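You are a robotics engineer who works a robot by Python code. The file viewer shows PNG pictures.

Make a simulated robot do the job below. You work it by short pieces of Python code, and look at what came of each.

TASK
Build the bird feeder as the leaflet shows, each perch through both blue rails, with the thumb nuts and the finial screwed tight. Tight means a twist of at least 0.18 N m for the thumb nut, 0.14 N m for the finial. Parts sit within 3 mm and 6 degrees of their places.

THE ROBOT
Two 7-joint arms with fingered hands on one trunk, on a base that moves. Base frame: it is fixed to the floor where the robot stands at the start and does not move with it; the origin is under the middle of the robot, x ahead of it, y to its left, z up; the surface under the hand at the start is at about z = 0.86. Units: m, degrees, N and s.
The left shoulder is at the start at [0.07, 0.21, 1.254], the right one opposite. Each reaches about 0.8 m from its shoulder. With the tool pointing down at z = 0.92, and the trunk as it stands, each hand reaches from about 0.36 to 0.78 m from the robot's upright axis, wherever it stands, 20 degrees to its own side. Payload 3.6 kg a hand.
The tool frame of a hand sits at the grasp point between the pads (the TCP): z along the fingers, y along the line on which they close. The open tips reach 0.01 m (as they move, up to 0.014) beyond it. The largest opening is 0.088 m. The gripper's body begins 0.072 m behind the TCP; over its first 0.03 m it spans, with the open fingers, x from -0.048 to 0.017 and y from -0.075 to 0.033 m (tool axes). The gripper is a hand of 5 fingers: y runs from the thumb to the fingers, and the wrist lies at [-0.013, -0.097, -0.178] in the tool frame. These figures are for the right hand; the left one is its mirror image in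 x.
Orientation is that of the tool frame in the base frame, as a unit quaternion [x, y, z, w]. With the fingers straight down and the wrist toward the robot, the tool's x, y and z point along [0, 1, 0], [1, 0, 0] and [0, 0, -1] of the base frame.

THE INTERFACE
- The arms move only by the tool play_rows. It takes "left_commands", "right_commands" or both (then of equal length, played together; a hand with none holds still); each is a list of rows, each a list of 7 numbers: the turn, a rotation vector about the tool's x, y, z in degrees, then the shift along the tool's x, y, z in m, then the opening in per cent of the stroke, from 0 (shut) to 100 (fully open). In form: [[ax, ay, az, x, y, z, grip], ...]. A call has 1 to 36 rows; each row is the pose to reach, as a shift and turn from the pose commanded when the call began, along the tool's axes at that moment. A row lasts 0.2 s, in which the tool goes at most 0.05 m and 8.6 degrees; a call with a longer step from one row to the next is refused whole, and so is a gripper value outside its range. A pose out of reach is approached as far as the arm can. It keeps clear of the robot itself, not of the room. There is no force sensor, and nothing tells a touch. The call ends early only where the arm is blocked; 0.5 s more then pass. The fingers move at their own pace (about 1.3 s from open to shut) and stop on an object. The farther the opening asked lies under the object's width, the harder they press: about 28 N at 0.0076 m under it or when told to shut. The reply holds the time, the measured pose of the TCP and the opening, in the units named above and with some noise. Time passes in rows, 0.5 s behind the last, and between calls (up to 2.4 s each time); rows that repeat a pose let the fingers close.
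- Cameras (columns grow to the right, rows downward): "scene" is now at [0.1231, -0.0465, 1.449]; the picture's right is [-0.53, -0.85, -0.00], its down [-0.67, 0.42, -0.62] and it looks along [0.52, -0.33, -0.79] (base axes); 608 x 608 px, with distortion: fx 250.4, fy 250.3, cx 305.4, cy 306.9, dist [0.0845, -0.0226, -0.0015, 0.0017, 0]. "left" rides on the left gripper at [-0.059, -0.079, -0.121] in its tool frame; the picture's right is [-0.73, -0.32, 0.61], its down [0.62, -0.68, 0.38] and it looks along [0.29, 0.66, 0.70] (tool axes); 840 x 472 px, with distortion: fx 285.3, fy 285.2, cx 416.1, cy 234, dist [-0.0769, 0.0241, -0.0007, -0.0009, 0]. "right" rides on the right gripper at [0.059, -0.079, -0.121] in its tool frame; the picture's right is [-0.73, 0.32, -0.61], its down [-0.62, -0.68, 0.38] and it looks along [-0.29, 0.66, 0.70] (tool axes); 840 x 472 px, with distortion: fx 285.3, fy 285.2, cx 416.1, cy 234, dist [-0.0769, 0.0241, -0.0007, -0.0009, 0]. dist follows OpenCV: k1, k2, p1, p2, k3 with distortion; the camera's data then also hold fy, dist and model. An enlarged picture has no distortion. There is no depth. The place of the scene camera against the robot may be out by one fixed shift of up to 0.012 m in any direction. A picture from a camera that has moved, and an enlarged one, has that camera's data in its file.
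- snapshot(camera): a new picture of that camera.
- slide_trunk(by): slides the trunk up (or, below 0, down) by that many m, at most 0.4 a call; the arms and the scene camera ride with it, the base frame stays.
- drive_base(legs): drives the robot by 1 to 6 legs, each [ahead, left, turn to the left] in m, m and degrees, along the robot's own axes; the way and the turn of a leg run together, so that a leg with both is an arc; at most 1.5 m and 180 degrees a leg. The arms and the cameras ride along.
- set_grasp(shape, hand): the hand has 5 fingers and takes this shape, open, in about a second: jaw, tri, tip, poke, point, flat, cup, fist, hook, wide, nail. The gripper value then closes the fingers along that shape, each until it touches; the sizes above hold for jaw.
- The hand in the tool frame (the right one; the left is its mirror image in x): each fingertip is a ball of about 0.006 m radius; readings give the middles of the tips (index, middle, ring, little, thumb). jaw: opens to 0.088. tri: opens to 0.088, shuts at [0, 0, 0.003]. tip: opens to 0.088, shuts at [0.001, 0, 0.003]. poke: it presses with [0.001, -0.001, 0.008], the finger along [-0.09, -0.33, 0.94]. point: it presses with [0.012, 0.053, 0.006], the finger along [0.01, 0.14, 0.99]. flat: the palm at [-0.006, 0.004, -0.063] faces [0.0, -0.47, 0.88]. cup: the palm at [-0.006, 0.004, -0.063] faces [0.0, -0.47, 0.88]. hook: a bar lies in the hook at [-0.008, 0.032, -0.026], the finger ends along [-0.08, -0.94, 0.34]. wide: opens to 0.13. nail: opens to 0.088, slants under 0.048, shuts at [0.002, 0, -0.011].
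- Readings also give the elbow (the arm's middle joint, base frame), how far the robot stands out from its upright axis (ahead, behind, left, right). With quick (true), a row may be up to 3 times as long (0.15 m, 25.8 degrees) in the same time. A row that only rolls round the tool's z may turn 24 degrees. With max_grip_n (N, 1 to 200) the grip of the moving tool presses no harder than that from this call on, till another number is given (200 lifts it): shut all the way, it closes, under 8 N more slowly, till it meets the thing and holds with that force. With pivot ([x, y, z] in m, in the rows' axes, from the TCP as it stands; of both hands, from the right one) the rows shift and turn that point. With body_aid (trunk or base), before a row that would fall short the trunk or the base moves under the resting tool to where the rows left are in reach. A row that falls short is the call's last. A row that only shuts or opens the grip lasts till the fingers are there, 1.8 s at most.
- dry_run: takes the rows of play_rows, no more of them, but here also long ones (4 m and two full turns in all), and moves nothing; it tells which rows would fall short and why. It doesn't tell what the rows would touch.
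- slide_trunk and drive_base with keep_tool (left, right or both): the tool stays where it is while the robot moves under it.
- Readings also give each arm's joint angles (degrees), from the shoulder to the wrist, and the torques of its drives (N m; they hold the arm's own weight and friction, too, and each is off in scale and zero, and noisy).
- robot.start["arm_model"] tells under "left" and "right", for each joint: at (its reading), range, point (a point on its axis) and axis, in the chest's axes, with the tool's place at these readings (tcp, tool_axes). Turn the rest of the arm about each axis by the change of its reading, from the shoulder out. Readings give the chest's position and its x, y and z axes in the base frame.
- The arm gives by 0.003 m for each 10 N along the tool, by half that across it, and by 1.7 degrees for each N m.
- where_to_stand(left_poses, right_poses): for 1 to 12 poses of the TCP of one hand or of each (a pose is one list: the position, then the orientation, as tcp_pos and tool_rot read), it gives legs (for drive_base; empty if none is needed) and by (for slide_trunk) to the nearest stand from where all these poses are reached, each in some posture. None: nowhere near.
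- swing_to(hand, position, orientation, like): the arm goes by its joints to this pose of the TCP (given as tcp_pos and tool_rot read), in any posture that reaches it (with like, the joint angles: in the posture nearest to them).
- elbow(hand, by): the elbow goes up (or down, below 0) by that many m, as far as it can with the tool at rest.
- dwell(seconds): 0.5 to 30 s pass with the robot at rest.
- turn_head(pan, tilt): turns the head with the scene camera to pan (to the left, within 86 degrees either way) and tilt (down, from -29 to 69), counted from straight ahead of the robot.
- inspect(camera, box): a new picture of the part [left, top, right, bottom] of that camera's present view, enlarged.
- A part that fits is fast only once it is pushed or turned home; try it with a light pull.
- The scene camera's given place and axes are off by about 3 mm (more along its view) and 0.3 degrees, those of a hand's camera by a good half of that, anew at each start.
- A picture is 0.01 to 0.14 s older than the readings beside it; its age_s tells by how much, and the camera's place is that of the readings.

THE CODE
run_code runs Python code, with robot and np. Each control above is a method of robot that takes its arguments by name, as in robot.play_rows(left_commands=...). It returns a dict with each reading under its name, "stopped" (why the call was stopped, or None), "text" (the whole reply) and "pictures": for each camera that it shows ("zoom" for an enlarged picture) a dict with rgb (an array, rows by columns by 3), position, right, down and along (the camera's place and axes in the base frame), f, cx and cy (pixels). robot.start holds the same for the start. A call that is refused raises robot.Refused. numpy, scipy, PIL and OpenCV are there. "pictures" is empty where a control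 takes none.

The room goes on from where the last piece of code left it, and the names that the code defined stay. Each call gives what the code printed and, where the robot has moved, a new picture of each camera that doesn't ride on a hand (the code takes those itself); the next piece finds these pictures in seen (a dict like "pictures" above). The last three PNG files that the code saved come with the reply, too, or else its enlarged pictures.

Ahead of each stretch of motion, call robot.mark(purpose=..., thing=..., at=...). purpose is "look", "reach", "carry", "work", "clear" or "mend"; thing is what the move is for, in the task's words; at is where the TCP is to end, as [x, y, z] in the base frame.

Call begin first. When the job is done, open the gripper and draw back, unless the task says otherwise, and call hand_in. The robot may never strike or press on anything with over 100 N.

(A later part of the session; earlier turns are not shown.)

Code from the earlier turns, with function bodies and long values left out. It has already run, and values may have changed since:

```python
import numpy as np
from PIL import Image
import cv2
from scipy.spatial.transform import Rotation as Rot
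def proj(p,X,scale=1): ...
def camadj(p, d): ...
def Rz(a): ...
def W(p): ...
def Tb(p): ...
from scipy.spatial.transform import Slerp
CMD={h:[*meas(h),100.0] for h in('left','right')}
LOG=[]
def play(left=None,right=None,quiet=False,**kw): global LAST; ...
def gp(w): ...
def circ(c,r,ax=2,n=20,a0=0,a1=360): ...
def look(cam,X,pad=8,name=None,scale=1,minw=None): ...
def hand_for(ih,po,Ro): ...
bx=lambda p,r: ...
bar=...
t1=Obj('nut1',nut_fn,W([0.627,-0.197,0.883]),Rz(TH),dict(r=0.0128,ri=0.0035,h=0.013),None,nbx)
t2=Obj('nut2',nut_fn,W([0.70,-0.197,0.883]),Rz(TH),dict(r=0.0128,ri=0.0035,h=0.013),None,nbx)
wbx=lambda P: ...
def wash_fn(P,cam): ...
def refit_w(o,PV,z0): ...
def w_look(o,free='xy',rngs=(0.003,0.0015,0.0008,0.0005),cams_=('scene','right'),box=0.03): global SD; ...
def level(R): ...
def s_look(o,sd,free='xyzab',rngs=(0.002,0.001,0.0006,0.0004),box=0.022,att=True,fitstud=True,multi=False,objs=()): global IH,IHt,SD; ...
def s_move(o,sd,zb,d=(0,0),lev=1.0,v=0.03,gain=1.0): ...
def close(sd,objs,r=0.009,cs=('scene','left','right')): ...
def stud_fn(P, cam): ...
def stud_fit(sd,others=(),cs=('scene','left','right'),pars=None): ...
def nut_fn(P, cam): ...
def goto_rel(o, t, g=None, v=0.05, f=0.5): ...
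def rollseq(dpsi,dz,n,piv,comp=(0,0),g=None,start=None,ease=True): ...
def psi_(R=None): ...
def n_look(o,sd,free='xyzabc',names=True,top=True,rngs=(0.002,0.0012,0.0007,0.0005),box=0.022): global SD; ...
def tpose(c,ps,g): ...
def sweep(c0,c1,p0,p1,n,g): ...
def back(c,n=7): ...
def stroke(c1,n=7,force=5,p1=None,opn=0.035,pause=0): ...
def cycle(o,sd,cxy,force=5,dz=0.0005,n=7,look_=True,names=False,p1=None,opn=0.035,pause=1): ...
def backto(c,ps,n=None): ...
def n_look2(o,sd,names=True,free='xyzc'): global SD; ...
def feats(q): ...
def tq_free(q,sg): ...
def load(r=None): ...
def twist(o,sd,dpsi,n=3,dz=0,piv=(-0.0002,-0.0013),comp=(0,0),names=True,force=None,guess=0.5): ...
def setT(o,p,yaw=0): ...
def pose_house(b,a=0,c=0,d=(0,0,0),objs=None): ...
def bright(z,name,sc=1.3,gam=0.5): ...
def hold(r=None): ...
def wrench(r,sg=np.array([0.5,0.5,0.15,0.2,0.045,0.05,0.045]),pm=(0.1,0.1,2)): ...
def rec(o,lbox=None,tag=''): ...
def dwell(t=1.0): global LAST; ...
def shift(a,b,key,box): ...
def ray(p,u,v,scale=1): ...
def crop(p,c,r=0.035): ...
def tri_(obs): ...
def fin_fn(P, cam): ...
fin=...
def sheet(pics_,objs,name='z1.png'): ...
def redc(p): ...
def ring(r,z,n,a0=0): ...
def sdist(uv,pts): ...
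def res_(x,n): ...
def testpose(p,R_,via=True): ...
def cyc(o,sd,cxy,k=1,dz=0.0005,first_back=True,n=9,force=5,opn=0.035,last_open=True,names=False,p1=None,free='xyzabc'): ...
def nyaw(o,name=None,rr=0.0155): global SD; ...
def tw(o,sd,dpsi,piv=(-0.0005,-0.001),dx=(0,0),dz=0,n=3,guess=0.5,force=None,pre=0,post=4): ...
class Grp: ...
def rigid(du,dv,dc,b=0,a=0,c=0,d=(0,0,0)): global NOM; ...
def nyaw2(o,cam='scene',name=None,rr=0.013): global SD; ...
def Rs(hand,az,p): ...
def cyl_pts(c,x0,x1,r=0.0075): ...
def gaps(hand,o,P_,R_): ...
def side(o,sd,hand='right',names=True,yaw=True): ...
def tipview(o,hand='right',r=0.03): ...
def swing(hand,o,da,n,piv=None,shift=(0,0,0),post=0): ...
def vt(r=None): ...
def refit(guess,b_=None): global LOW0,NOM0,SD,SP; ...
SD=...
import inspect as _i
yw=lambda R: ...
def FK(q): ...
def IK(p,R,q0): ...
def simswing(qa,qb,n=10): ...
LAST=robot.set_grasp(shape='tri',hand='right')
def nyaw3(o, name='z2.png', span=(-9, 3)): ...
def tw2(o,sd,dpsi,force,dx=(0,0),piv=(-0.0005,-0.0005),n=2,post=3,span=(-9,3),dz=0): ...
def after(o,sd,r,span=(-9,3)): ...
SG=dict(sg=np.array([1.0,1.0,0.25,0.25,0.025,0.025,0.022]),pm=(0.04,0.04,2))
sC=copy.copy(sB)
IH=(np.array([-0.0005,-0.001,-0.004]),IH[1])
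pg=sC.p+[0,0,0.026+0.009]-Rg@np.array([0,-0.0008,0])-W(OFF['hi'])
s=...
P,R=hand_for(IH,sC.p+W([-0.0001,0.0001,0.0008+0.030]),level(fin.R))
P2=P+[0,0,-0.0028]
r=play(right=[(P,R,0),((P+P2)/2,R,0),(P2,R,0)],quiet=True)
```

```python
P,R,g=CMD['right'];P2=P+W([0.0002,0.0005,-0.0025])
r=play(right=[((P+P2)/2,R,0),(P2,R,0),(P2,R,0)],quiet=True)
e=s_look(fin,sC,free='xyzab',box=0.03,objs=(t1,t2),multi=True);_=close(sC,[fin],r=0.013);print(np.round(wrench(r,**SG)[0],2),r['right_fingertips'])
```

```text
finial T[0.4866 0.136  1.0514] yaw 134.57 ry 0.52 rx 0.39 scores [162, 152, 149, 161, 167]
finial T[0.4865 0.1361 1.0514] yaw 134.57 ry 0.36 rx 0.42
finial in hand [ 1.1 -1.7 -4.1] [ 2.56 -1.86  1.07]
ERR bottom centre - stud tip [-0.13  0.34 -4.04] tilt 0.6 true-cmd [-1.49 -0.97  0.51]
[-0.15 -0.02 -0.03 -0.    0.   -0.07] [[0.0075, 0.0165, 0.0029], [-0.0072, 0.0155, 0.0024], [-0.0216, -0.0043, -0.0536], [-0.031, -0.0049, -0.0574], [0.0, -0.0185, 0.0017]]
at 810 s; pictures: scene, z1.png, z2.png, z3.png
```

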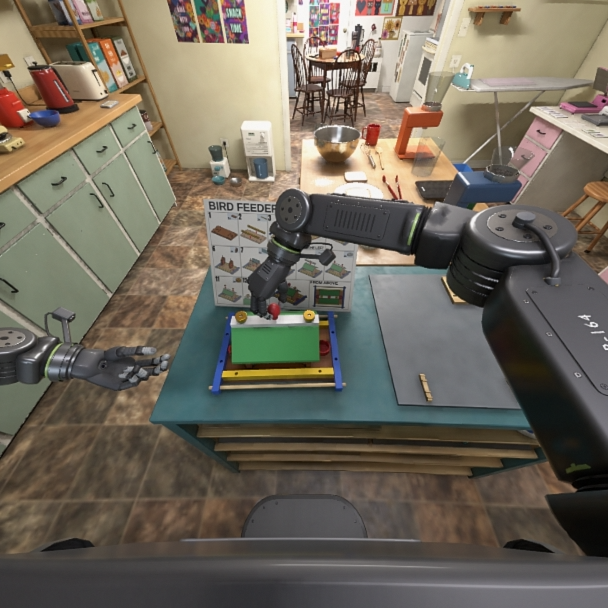

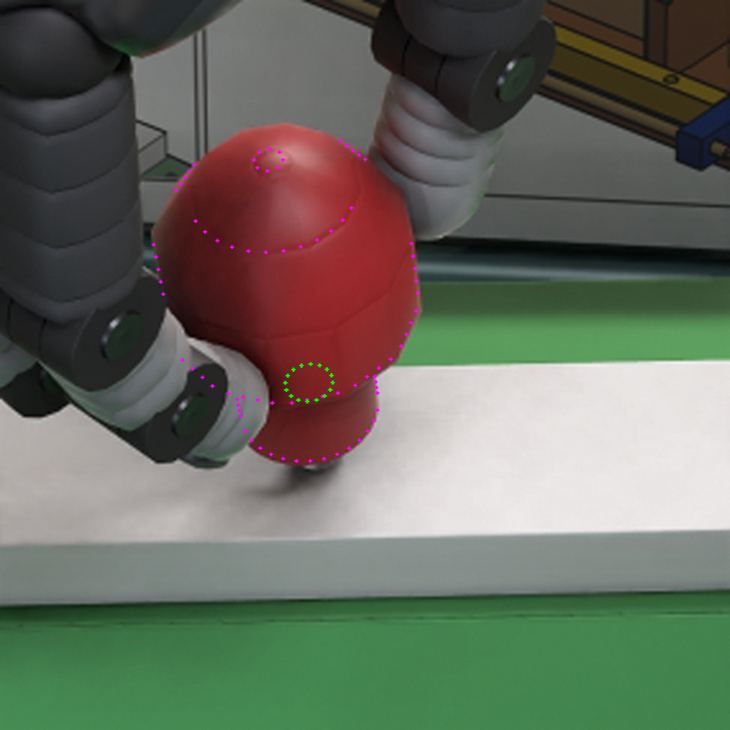

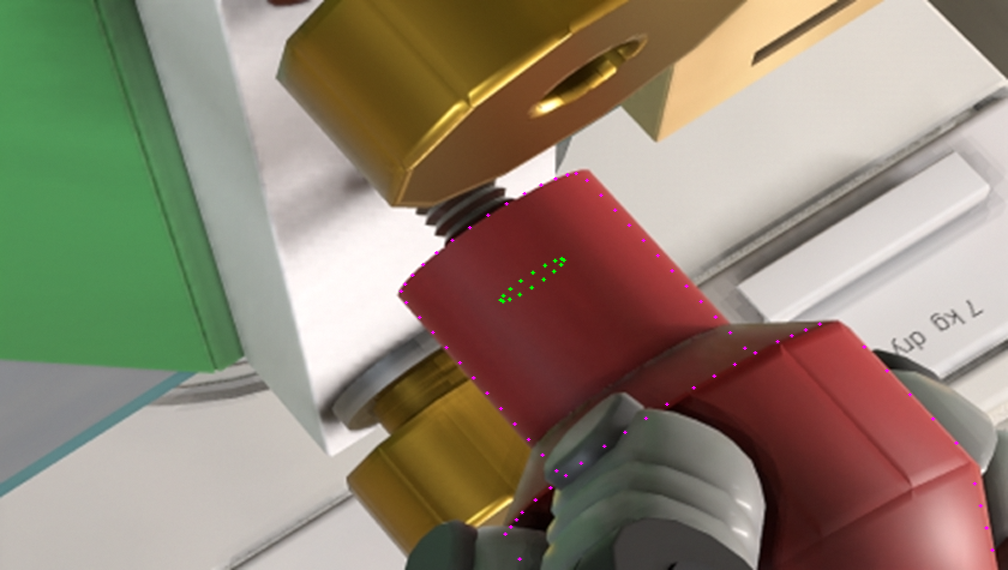

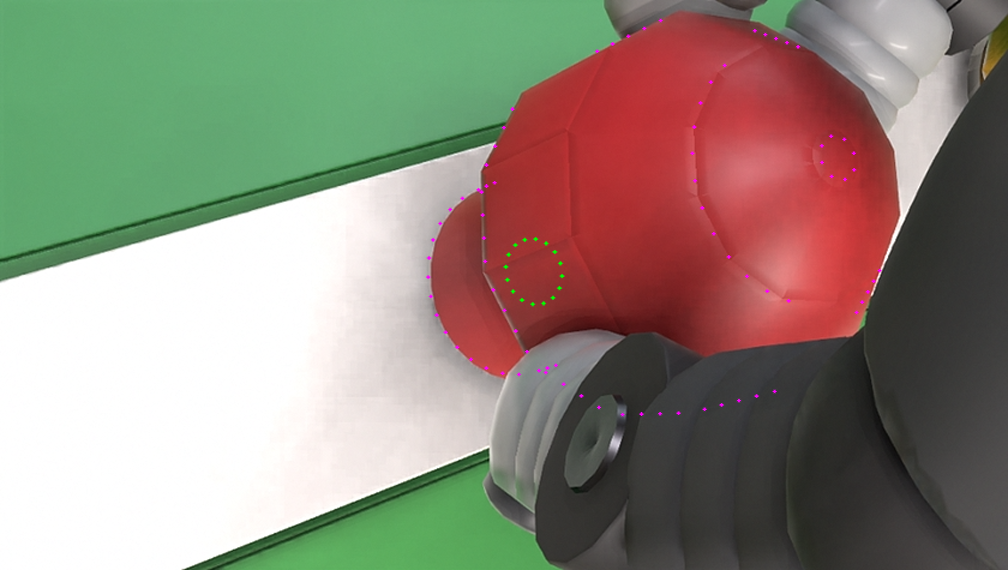

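```python
for k in(260,261,262,263,264): print(k,Tb(LOG[k][1]['right'][0]),LOG[k][0]['time'])
P,R,g=CMD['right'];P2=P+W([0.0,0.0,-0.0015])
r=play(right=[(P2,R,0),(P2,R,0)],quiet=True)
e=s_look(fin,sC,free='xyzab',box=0.03,objs=(t1,t2));_=close(sC,[fin],r=0.013);print(np.round(wrench(r,**SG)[0],2),r['right_fingertips'])
```

```text
260 [0.4817 0.038  1.0475] 631.8
261 [0.484  0.0404 1.0415] 632.7
262 [0.4837 0.0392 1.0389] 633.3
263 [0.4835 0.0389 1.0319] 634.4
264 [0.4839 0.0366 1.0305] 637.4
finial T[0.4862 0.1375 1.0495] yaw 134.57 ry 0.77 rx 0.37
finial in hand [ 0.4 -0.4 -3.7] [ 2.56 -1.45  1.03]
ERR bottom centre - stud tip [-0.22  1.64 -5.97] tilt 0.9 true-cmd [-1.65  0.32  0.16]
[ 0.2  -0.   -0.15  0.01 -0.    0.06] [[0.0075, 0.0165, 0.0029], [-0.0072, 0.0155, 0.0024], [-0.0216, -0.0043, -0.0536], [-0.031, -0.0049, -0.0574], [0.0, -0.0185, 0.0017]]
at 810 s; pictures: scene, z1.png, z2.png, z3.png
```

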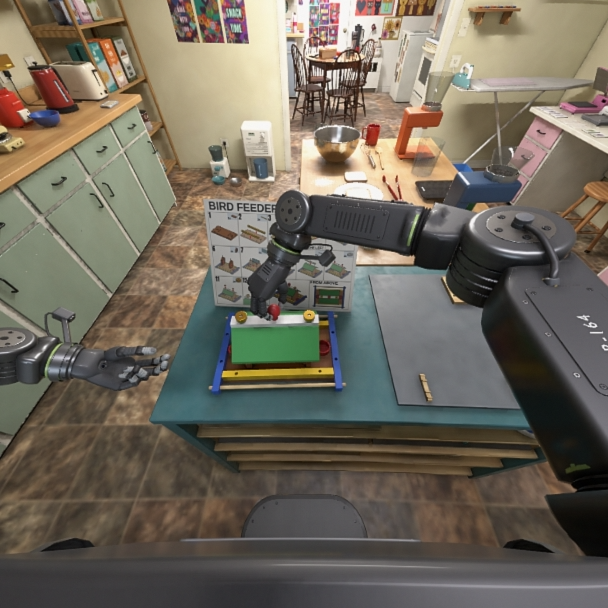

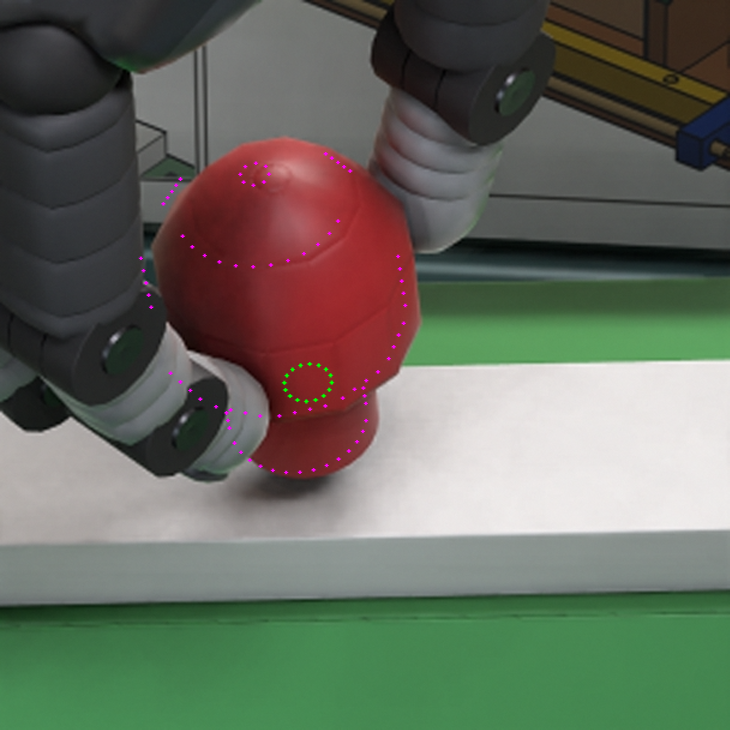

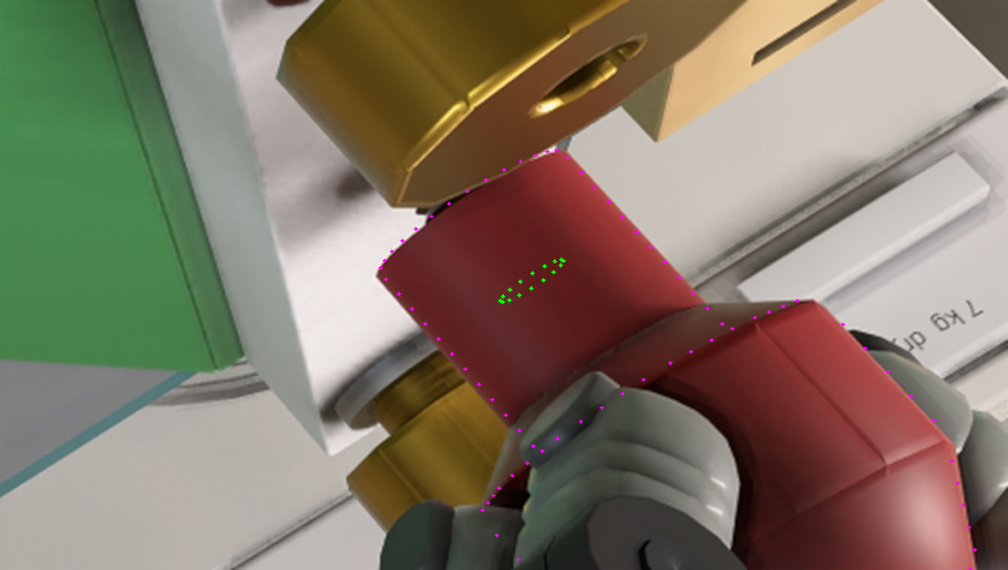

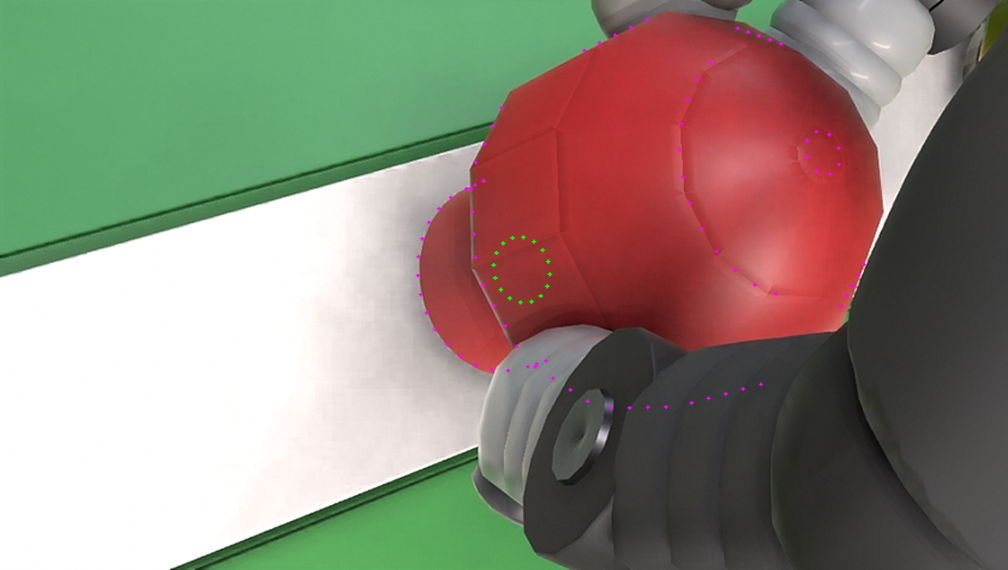

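```python
OFF={'hi':np.array([-0.0016,-0.0007,0.0]),'lo':np.array([0.0002,-0.0017,0.0])};PIV=np.array([-0.0001,-0.0007,-0.0036])
P,R,g=CMD['right'];p0=psi_();dps=-40-p0;pv=np.array([0.0,-0.0009,-0.0038]);n=11
w=np.ones(n);w[0]=w[-1]=0.55;t=np.cumsum(w)/w.sum();c0=P+R@pv;c1=sC.p-W(OFF['lo']);c1[2]=c0[2]
print('start axis err',Tb(c0+W(OFF['hi'])-sC.p)[:2]*1000)
s=[]
for a in t:
    Ri=Rz(dps*a)@R;s.append((c0+(c1-c0)*a+[0,0,-0.0022*min(1,a*3)-0.0008*a]-Ri@pv,Ri,0))
robot.mark(purpose='work',thing='finial',at=[float(x) for x in s[-1][0]])
r=play(right=s+[s[-1]],quiet=True,max_grip_n=5);print(r['time'],r['stopped'],r['right_opening'],np.round(wrench(r,**SG)[0],2),r['right_fingertips'])
fin.R=Rz(dps)@level(fin.R);fin.p=sC.p+[0,0,0.030-0.008]
n_look(fin,sC,free='xyzab',box=0.03);print('bottom - tip',Tb(fin.w([0,0,-0.03])-sC.p)*1000)
```

```text
start axis err [-1.3752  1.2745]
813.4 None 0.0213 [-0.65 -0.63 -0.14 -0.02  0.01 -0.01] [[0.0076, 0.0144, 0.0042], [-0.0071, 0.0157, 0.0045], [-0.0216, -0.0043, -0.0536], [-0.031, -0.0049, -0.0574], [0.0, -0.0185, 0.0017]]
finial T[0.4867 0.1354 1.047 ] yaw -37.43 ry 1.76 rx 0.21 | in true tool [-0.7 -1.6 -4. ] true-cmd [ 1.3 -1.7  0.1] psi -40.0
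   bar T[0.4867 0.1358 1.0125] yaw 1.60 ry 0.07 rx 0.40 | roof T[0.4856 0.1356 1.0015] yaw 1.11 ry -0.27 rx -0.13 | gableA T[0.4853 0.2095 0.8785] yaw 0.59 ry -0.50 rx -0.27 | gableB T[0.4871 0.0603 0.8785] yaw -179.12 ry -0.14 rx 0.72
bottom - tip [-0.5376  0.5922 -8.4626]
at 813 s; pictures: scene, z1.png, z2.png, z3.png
```

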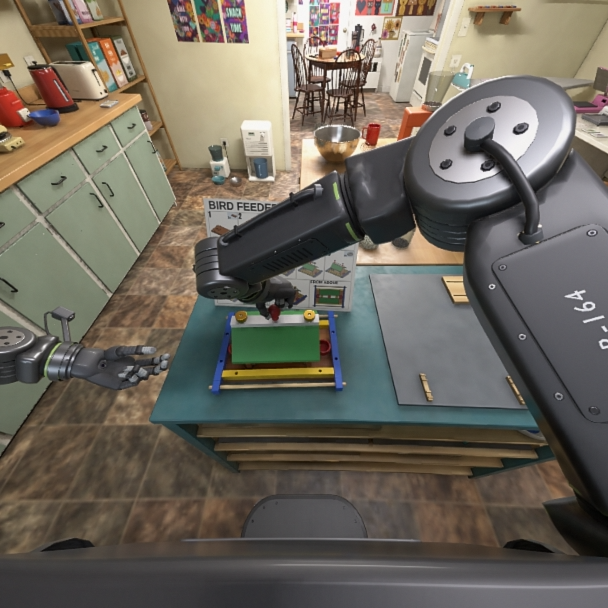

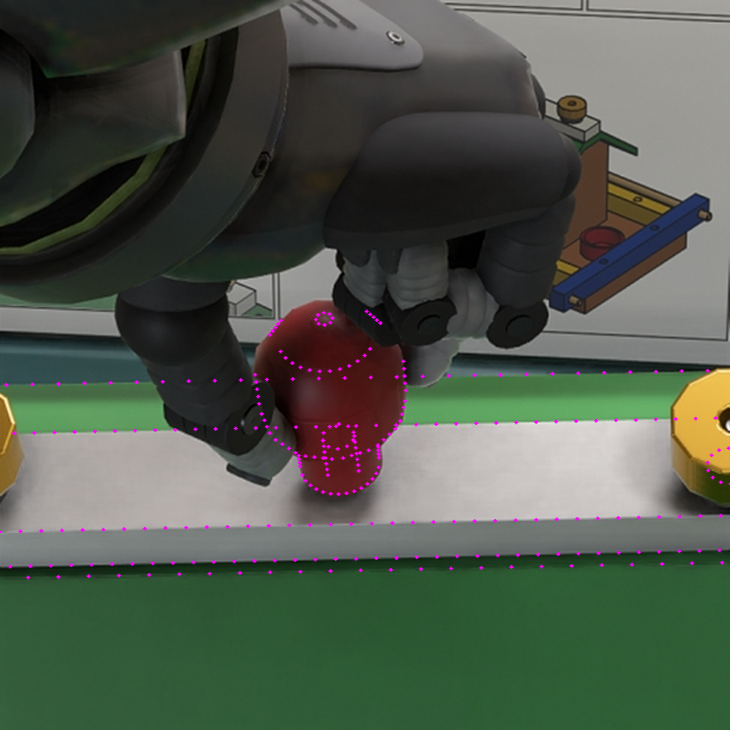

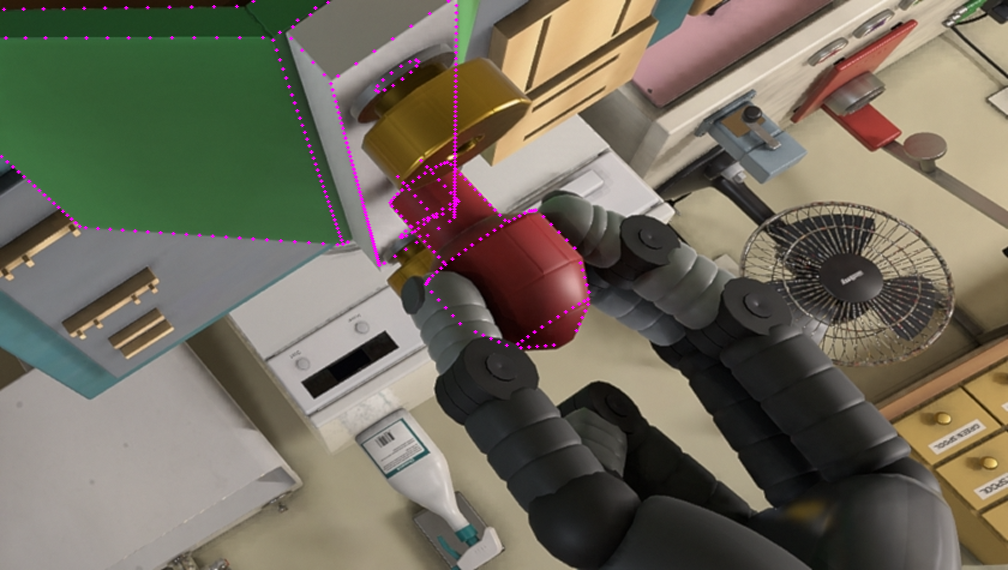

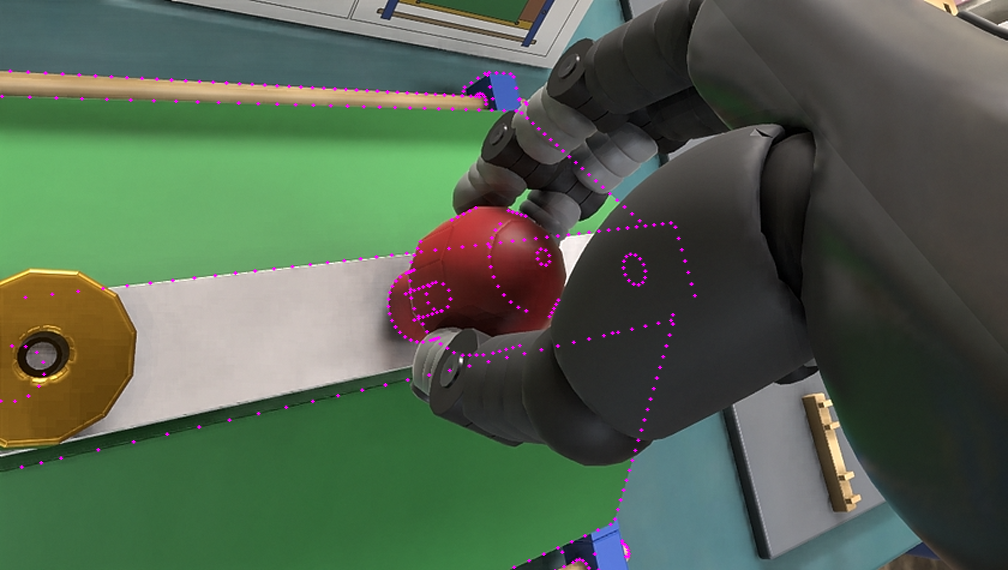

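```python
P,R,g=CMD['right'];gO=gp(0.038);CMD['right']=[P,R,gO];c=sC.p.copy();c[2]=fin.p[2]-0.0003
sb=back(c,n=9);CMD['right']=[P,R,g]
Rl=R
sb=[(p,Slerp([0,1],Rot.from_matrix([Rz(psi_(R_)-psi_(Rl))@Rl,R_]))(min(1,(i+1)/4)).as_matrix(),g_) for i,(p,R_,g_) in enumerate(sb)]
r=play(right=[(P,R,gO)]+sb,quiet=True);print(r['time'],r['stopped'],r['right_opening'])
fin.R=level(fin.R);n_look(fin,sC,free='xyzabc',box=0.03);print('bottom - tip',Tb(fin.w([0,0,-0.03])-sC.p)*1000)
```

```text
817.1 None 0.0371
finial T[0.4867 0.1353 1.0469] yaw -32.94 ry 1.36 rx -0.32 | in true tool [ 1.7 -2.3 -3.2] true-cmd [-1.5  1.6  0.6] psi 140.0
   bar T[0.4865 0.1356 1.0128] yaw 1.45 ry -0.00 rx 0.15 | roof T[0.4857 0.1355 1.0014] yaw 1.11 ry -0.21 rx -0.10 | gableA T[0.4853 0.2095 0.8785] yaw 0.59 ry -0.39 rx -0.29 | gableB T[0.4871 0.0603 0.8785] yaw -179.12 ry -0.15 rx 0.76
bottom - tip [-0.529   0.1338 -8.6086]
at 817 s; pictures: scene, z1.png, z2.png, z3.png
```

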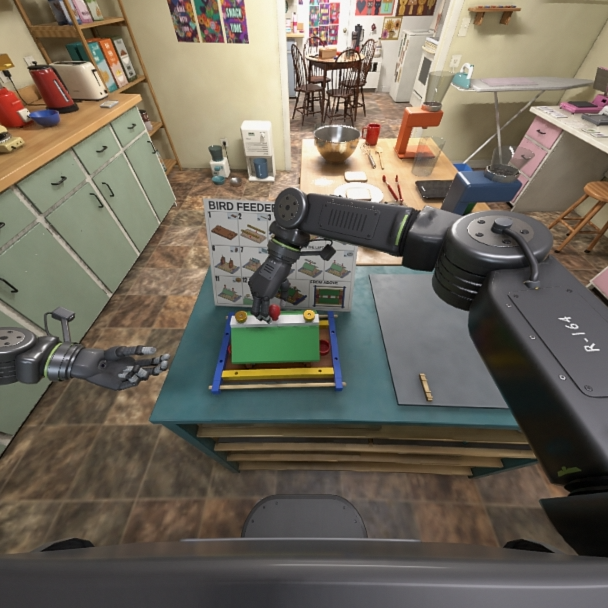

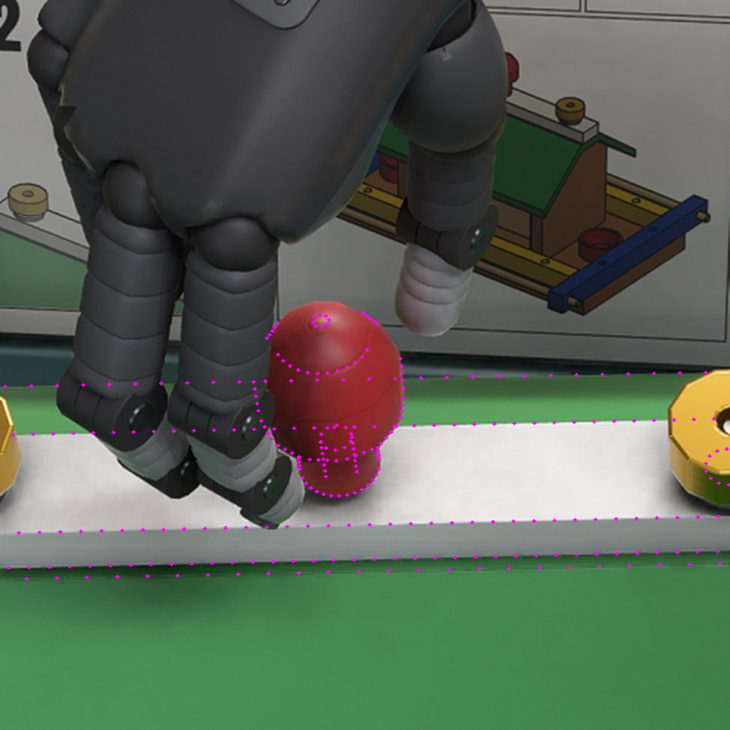

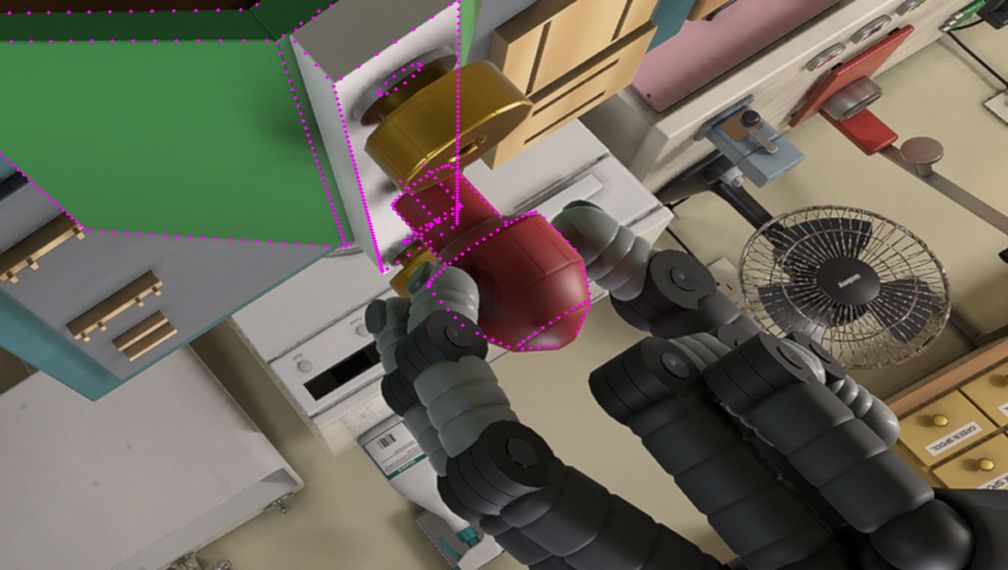

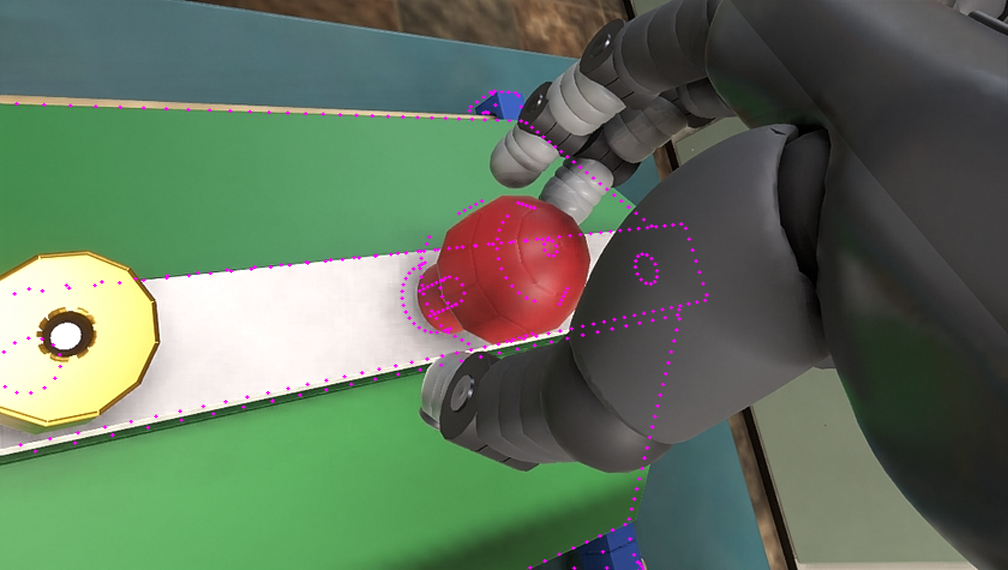

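```python
src=_i.getsource(n_look).replace("ob=[o]+[q for q in asm if q is not o and q not in(w1,w2)]","ob=[o]+[q for q in asm+[t1,t2] if q is not o and q not in(w1,w2)]").replace("shots(cams,{c:[b,asmbox()] for c in cams},low,others=others+[o])","shots(cams,{c:[b,asmbox()] for c in cams},low+[q for q in(t1,t2) if q is not o],others=others+[o])")
exec(src)
n_look(fin,sC,free='xyzabc',box=0.03,names=False)
cxy=Tb(sC.p)[:2]
fin.p[2]-=0.0004
cyc(fin,sC,cxy,3,dz=0.0005,first_back=False,opn=0.037,names=True);print('bottom - tip',Tb(fin.w([0,0,-0.03])-sC.p)*1000)
```

```text
finial T[0.4863 0.1359 1.0472] yaw -33.01 ry 0.21 rx -0.91 | in true tool [-1.1 -0.1 -4.1] true-cmd [-2.1 -1.4  0. ] psi 140.0
   bar T[0.4862 0.136  1.0133] yaw 1.34 ry 0.05 rx -0.05 | roof T[0.4859 0.1358 1.0014] yaw 1.19 ry -0.07 rx -0.13 | gableA T[0.4853 0.2096 0.8785] yaw 0.59 ry -0.35 rx -0.33 | gableB T[0.4871 0.0604 0.8785] yaw -179.12 ry -0.23 rx 0.75
t 837.4 stopped None open 0.0349
finial T[0.4867 0.1359 1.0457] yaw -34.04 ry 0.92 rx 0.19 | in true tool [ 0.  -2.4 -4.2] true-cmd [ 1.5 -2.4 -0.2] psi -40.0
   bar T[0.4867 0.136  1.0128] yaw 1.40 ry 0.27 rx -0.29 | roof T[0.4858 0.1356 1.0015] yaw 1.33 ry -0.12 rx -0.06 | gableA T[0.485  0.2096 0.8785] yaw 0.59 ry -0.49 rx -0.22 | gableB T[0.4871 0.0602 0.8785] yaw -179.12 ry -0.32 rx 0.47
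bottom - tip [-0.222   0.8125 -9.7948]
at 837 s; pictures: scene, z1.png, z2.png, z3.png
```

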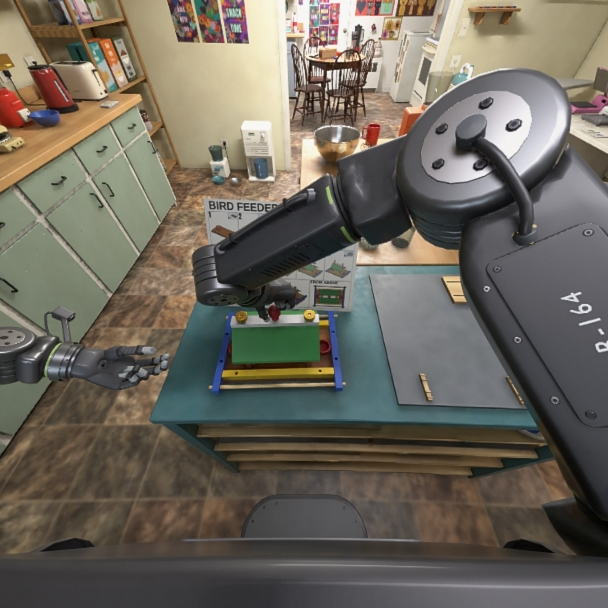

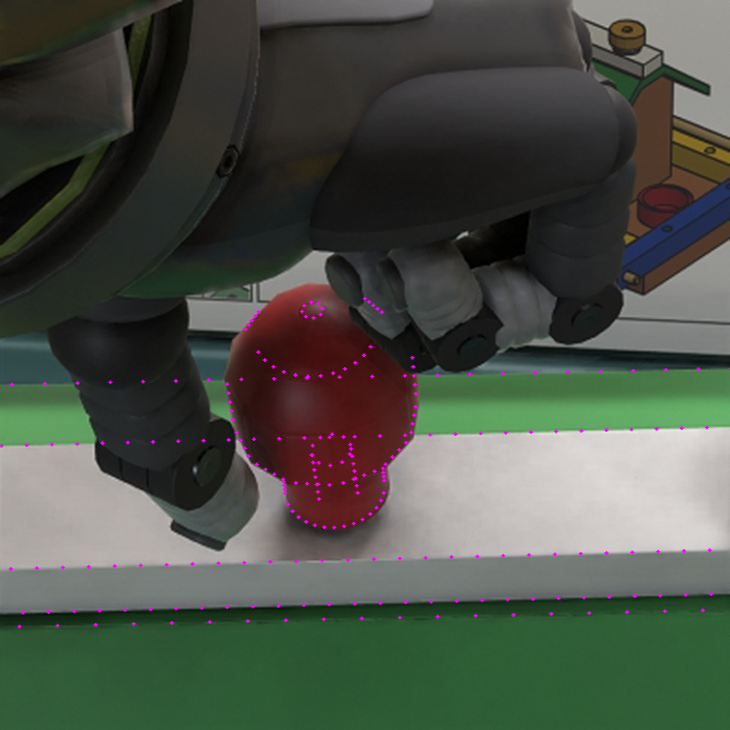

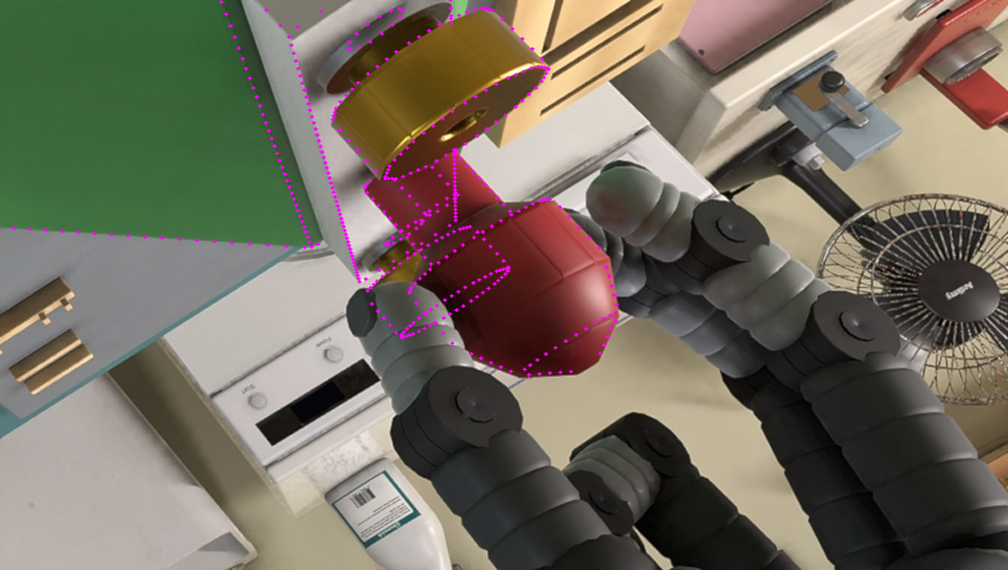

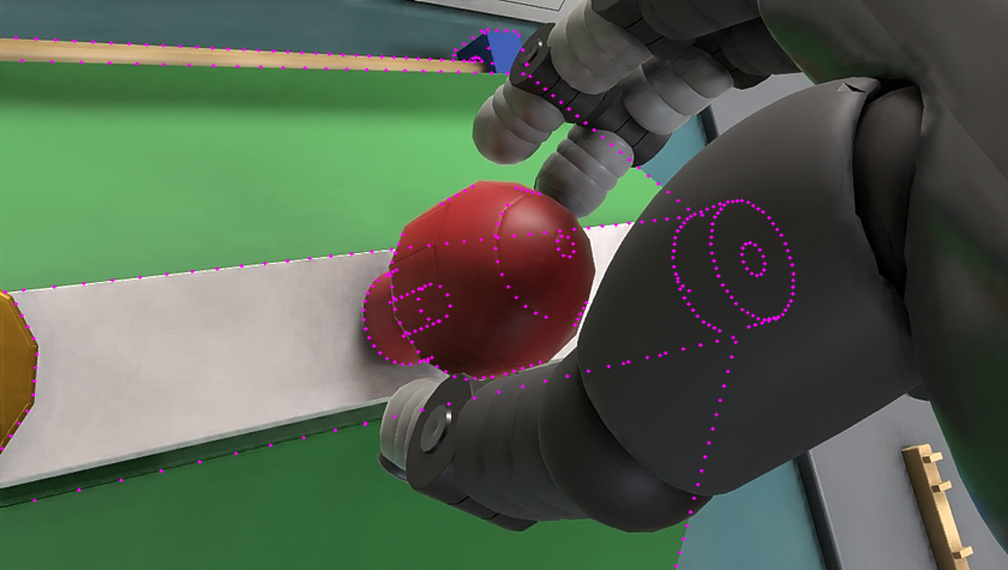

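```python
OFF={'hi':np.array([-0.0019,-0.0011,0.0]),'lo':np.array([0.0011,-0.002,0.0])};PIV=np.array([-0.0003,-0.0006,-0.0036])
cxy=np.array([0.4866,0.1357])
cyc(fin,sC,cxy,4,dz=0.00048,opn=0.037,names=True);print('bottom - bar top',(fin.w([0,0,-0.03])[2]-bar.p[2])*1000)
```

```text
t 866.8 stopped None open 0.037
finial T[0.4868 0.1358 1.044 ] yaw -27.27 ry 1.05 rx 0.38 | in true tool [-0.5 -0.7 -3.9] true-cmd [ 1.4 -1.9 -0.1] psi -40.0
   bar T[0.487  0.1359 1.0124] yaw 1.67 ry 0.42 rx -0.05 | roof T[0.486  0.1356 1.0014] yaw 1.50 ry -0.09 rx -0.05 | gableA T[0.485  0.2095 0.8785] yaw 0.59 ry -0.29 rx -0.23 | gableB T[0.4872 0.0601 0.8785] yaw -179.12 ry -0.53 rx 0.31
bottom - bar top 1.5200210180570384
at 867 s; pictures: scene, z1.png, z2.png, z3.png
```

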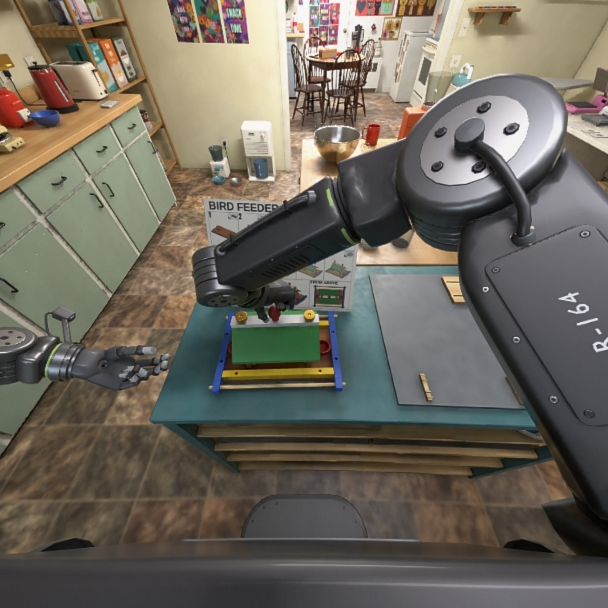

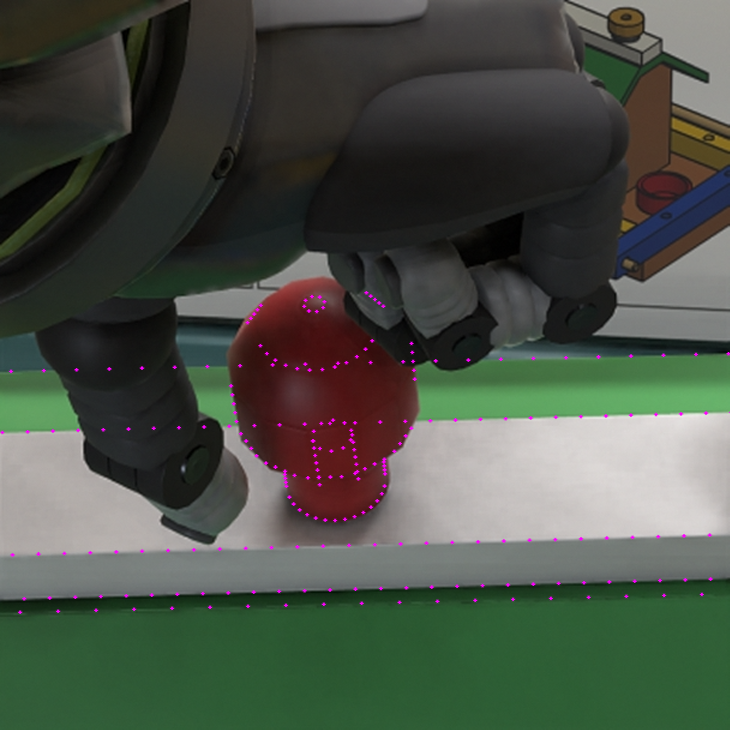

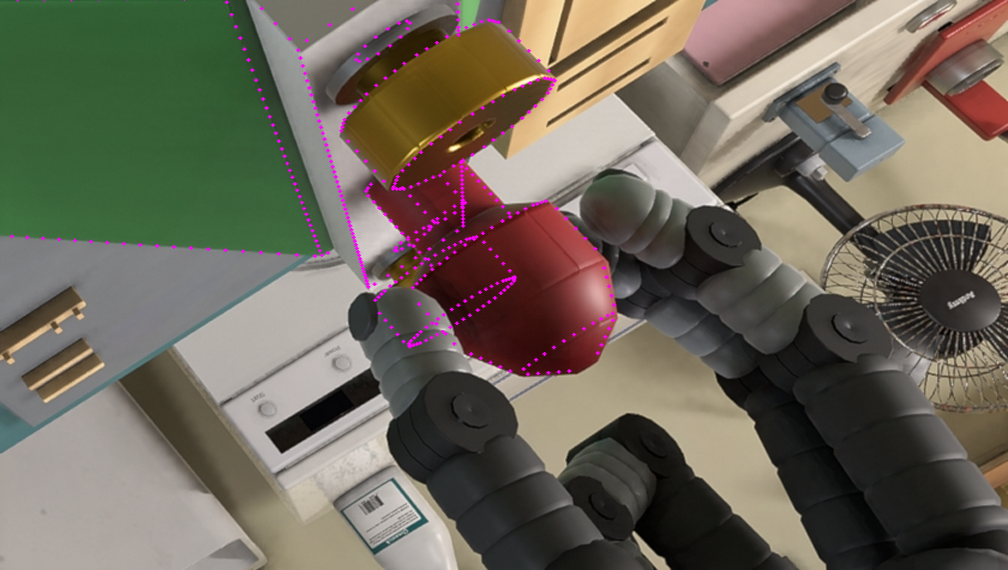

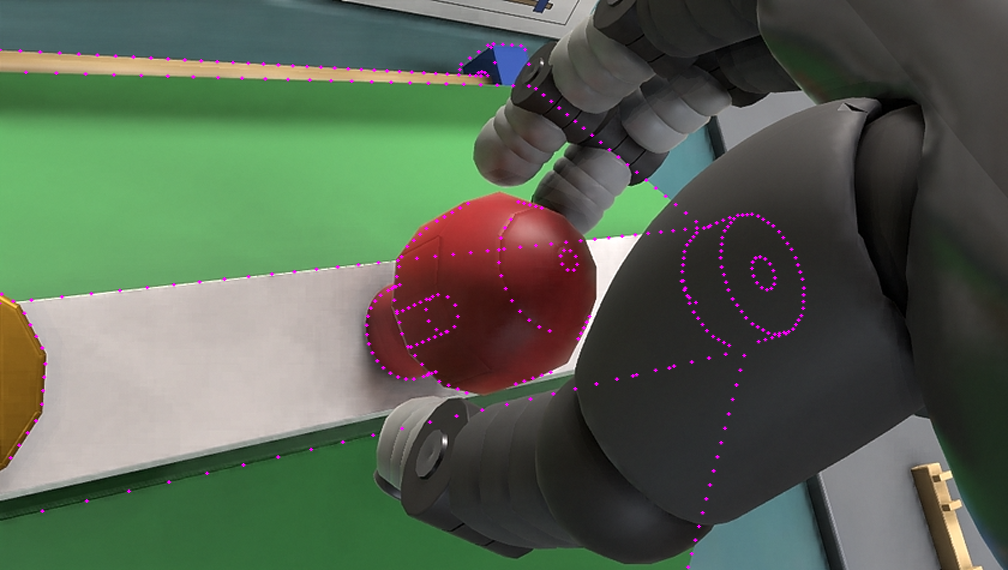

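```python
def gapview():
    for j,c in enumerate(('left','right','scene')):
        z=look(c,bx(fin.w([0,0,-0.027]),0.008),pad=2);cam=camadj(z,SD[c]);im=z['rgb'].astype(float);im=(255*(im/255)**0.75).astype(np.uint8).copy()
        X=np.array([[sC.p[0],sC.p[1],bar.p[2]]])+circ([0,0,0],0.0076,n=36)[0]
        for u,v in proj(cam,X,1): cv2.circle(im,(int(u*16),int(v*16)),16,(0,255,0),-1,cv2.LINE_AA,4)
        Image.fromarray(cv2.resize(im,None,fx=1.2,fy=1.2,interpolation=cv2.INTER_CUBIC)).save(f'z{j+1}.png')
gapview()
```

```text
at 867 s; pictures: z1.png, z2.png, z3.png
```

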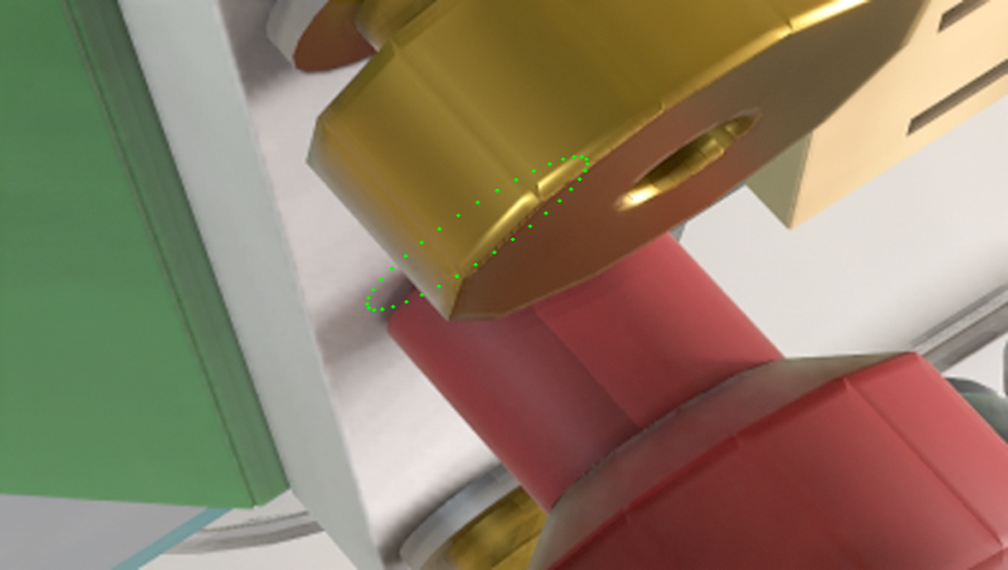

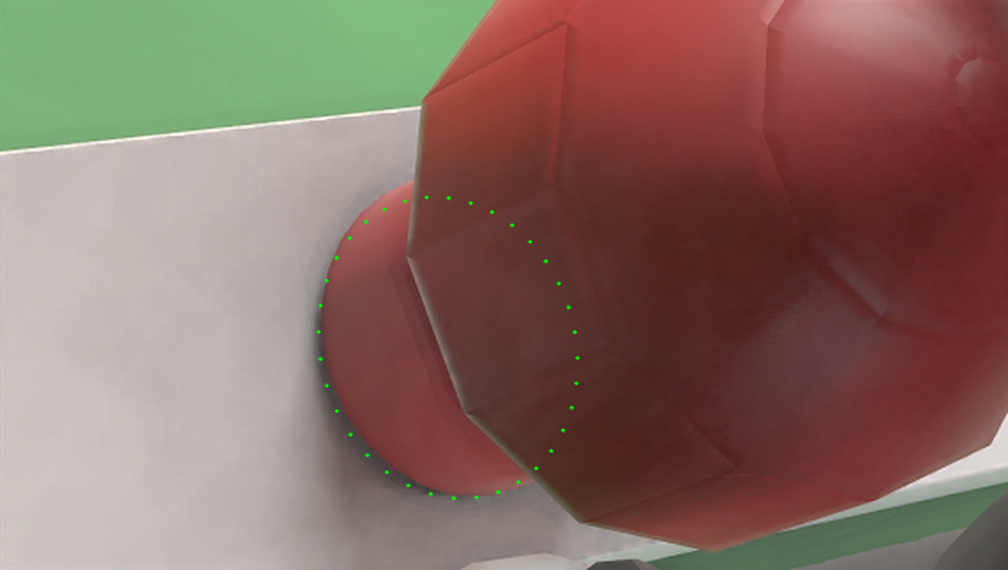

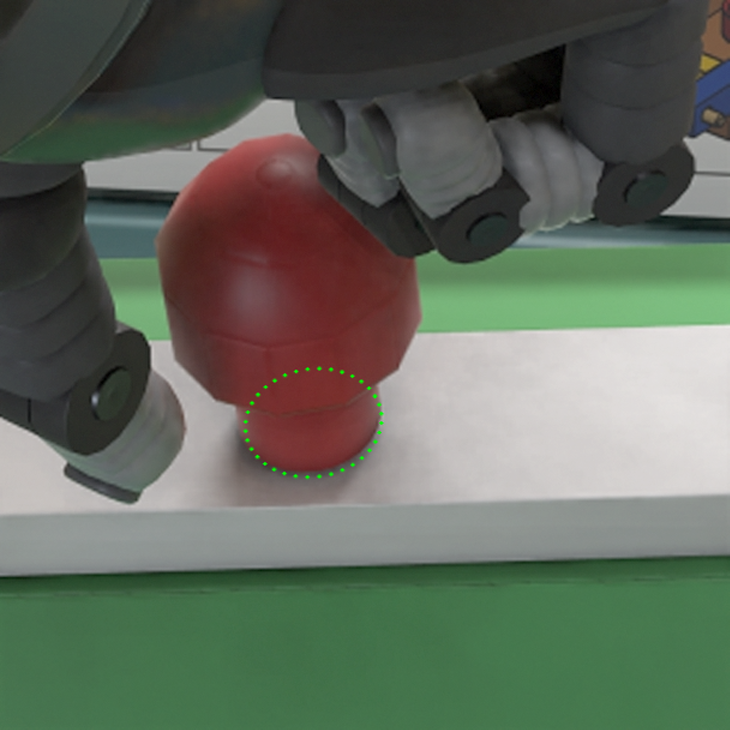

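```python
fin.R=level(fin.R);y0=nyaw(fin,rr=0.02)
cyc(fin,sC,cxy,2,dz=0.00047,opn=0.037,last_open=False);print('bottom - bar top',(fin.w([0,0,-0.03])[2]-bar.p[2])*1000)
fin.R=level(fin.R);y1=nyaw(fin,rr=0.02);print(np.round(wrench(LAST,**SG)[0],2),LAST['right_fingertips']);gapview()
```

```text
yaw [(np.float64(-17.0), np.float64(28.1)), (np.float64(-17.0), np.float64(28.1)), (np.float64(-46.9), np.float64(27.3)), (np.float64(-17.0), np.float64(27.3)), (np.float64(-27.2), np.float64(19.5))]
t 881.0 stopped None open 0.0198
finial T[0.4876 0.1352 1.0421] yaw -21.70 ry 0.45 rx 1.14 | in true tool [-0.1  1.  -4. ] true-cmd [ 0.8 -1.7 -1.3] psi -40.0
   bar T[0.4875 0.1363 1.0118] yaw 1.73 ry 0.42 rx -0.94 | roof T[0.4854 0.1355 1.0019] yaw 0.70 ry -0.58 rx 0.82 | gableA T[0.4848 0.2096 0.8785] yaw 0.59 ry -0.87 rx -0.41 | gableB T[0.4872 0.06   0.8785] yaw -179.12 ry -0.50 rx 0.19
bottom - bar top 0.33355244945143525
yaw [(np.float64(-36.5), np.float64(6.4)), (np.float64(-30.9), np.float64(5.4)), (np.float64(-4.0), np.float64(5.0)), (np.float64(-57.9), np.float64(3.1)), (np.float64(-118.3), np.float64(2.8))]
[-1.79  0.35 -1.45  0.01 -0.01 -0.06] [[0.0074, 0.0112, 0.0018], [-0.0069, 0.0166, 0.0033], [-0.0208, -0.004, -0.0528], [-0.031, -0.0049, -0.0579], [0.0013, -0.0163, 0.0018]]
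at 881 s; pictures: scene, z1.png, z2.png, z3.png
```

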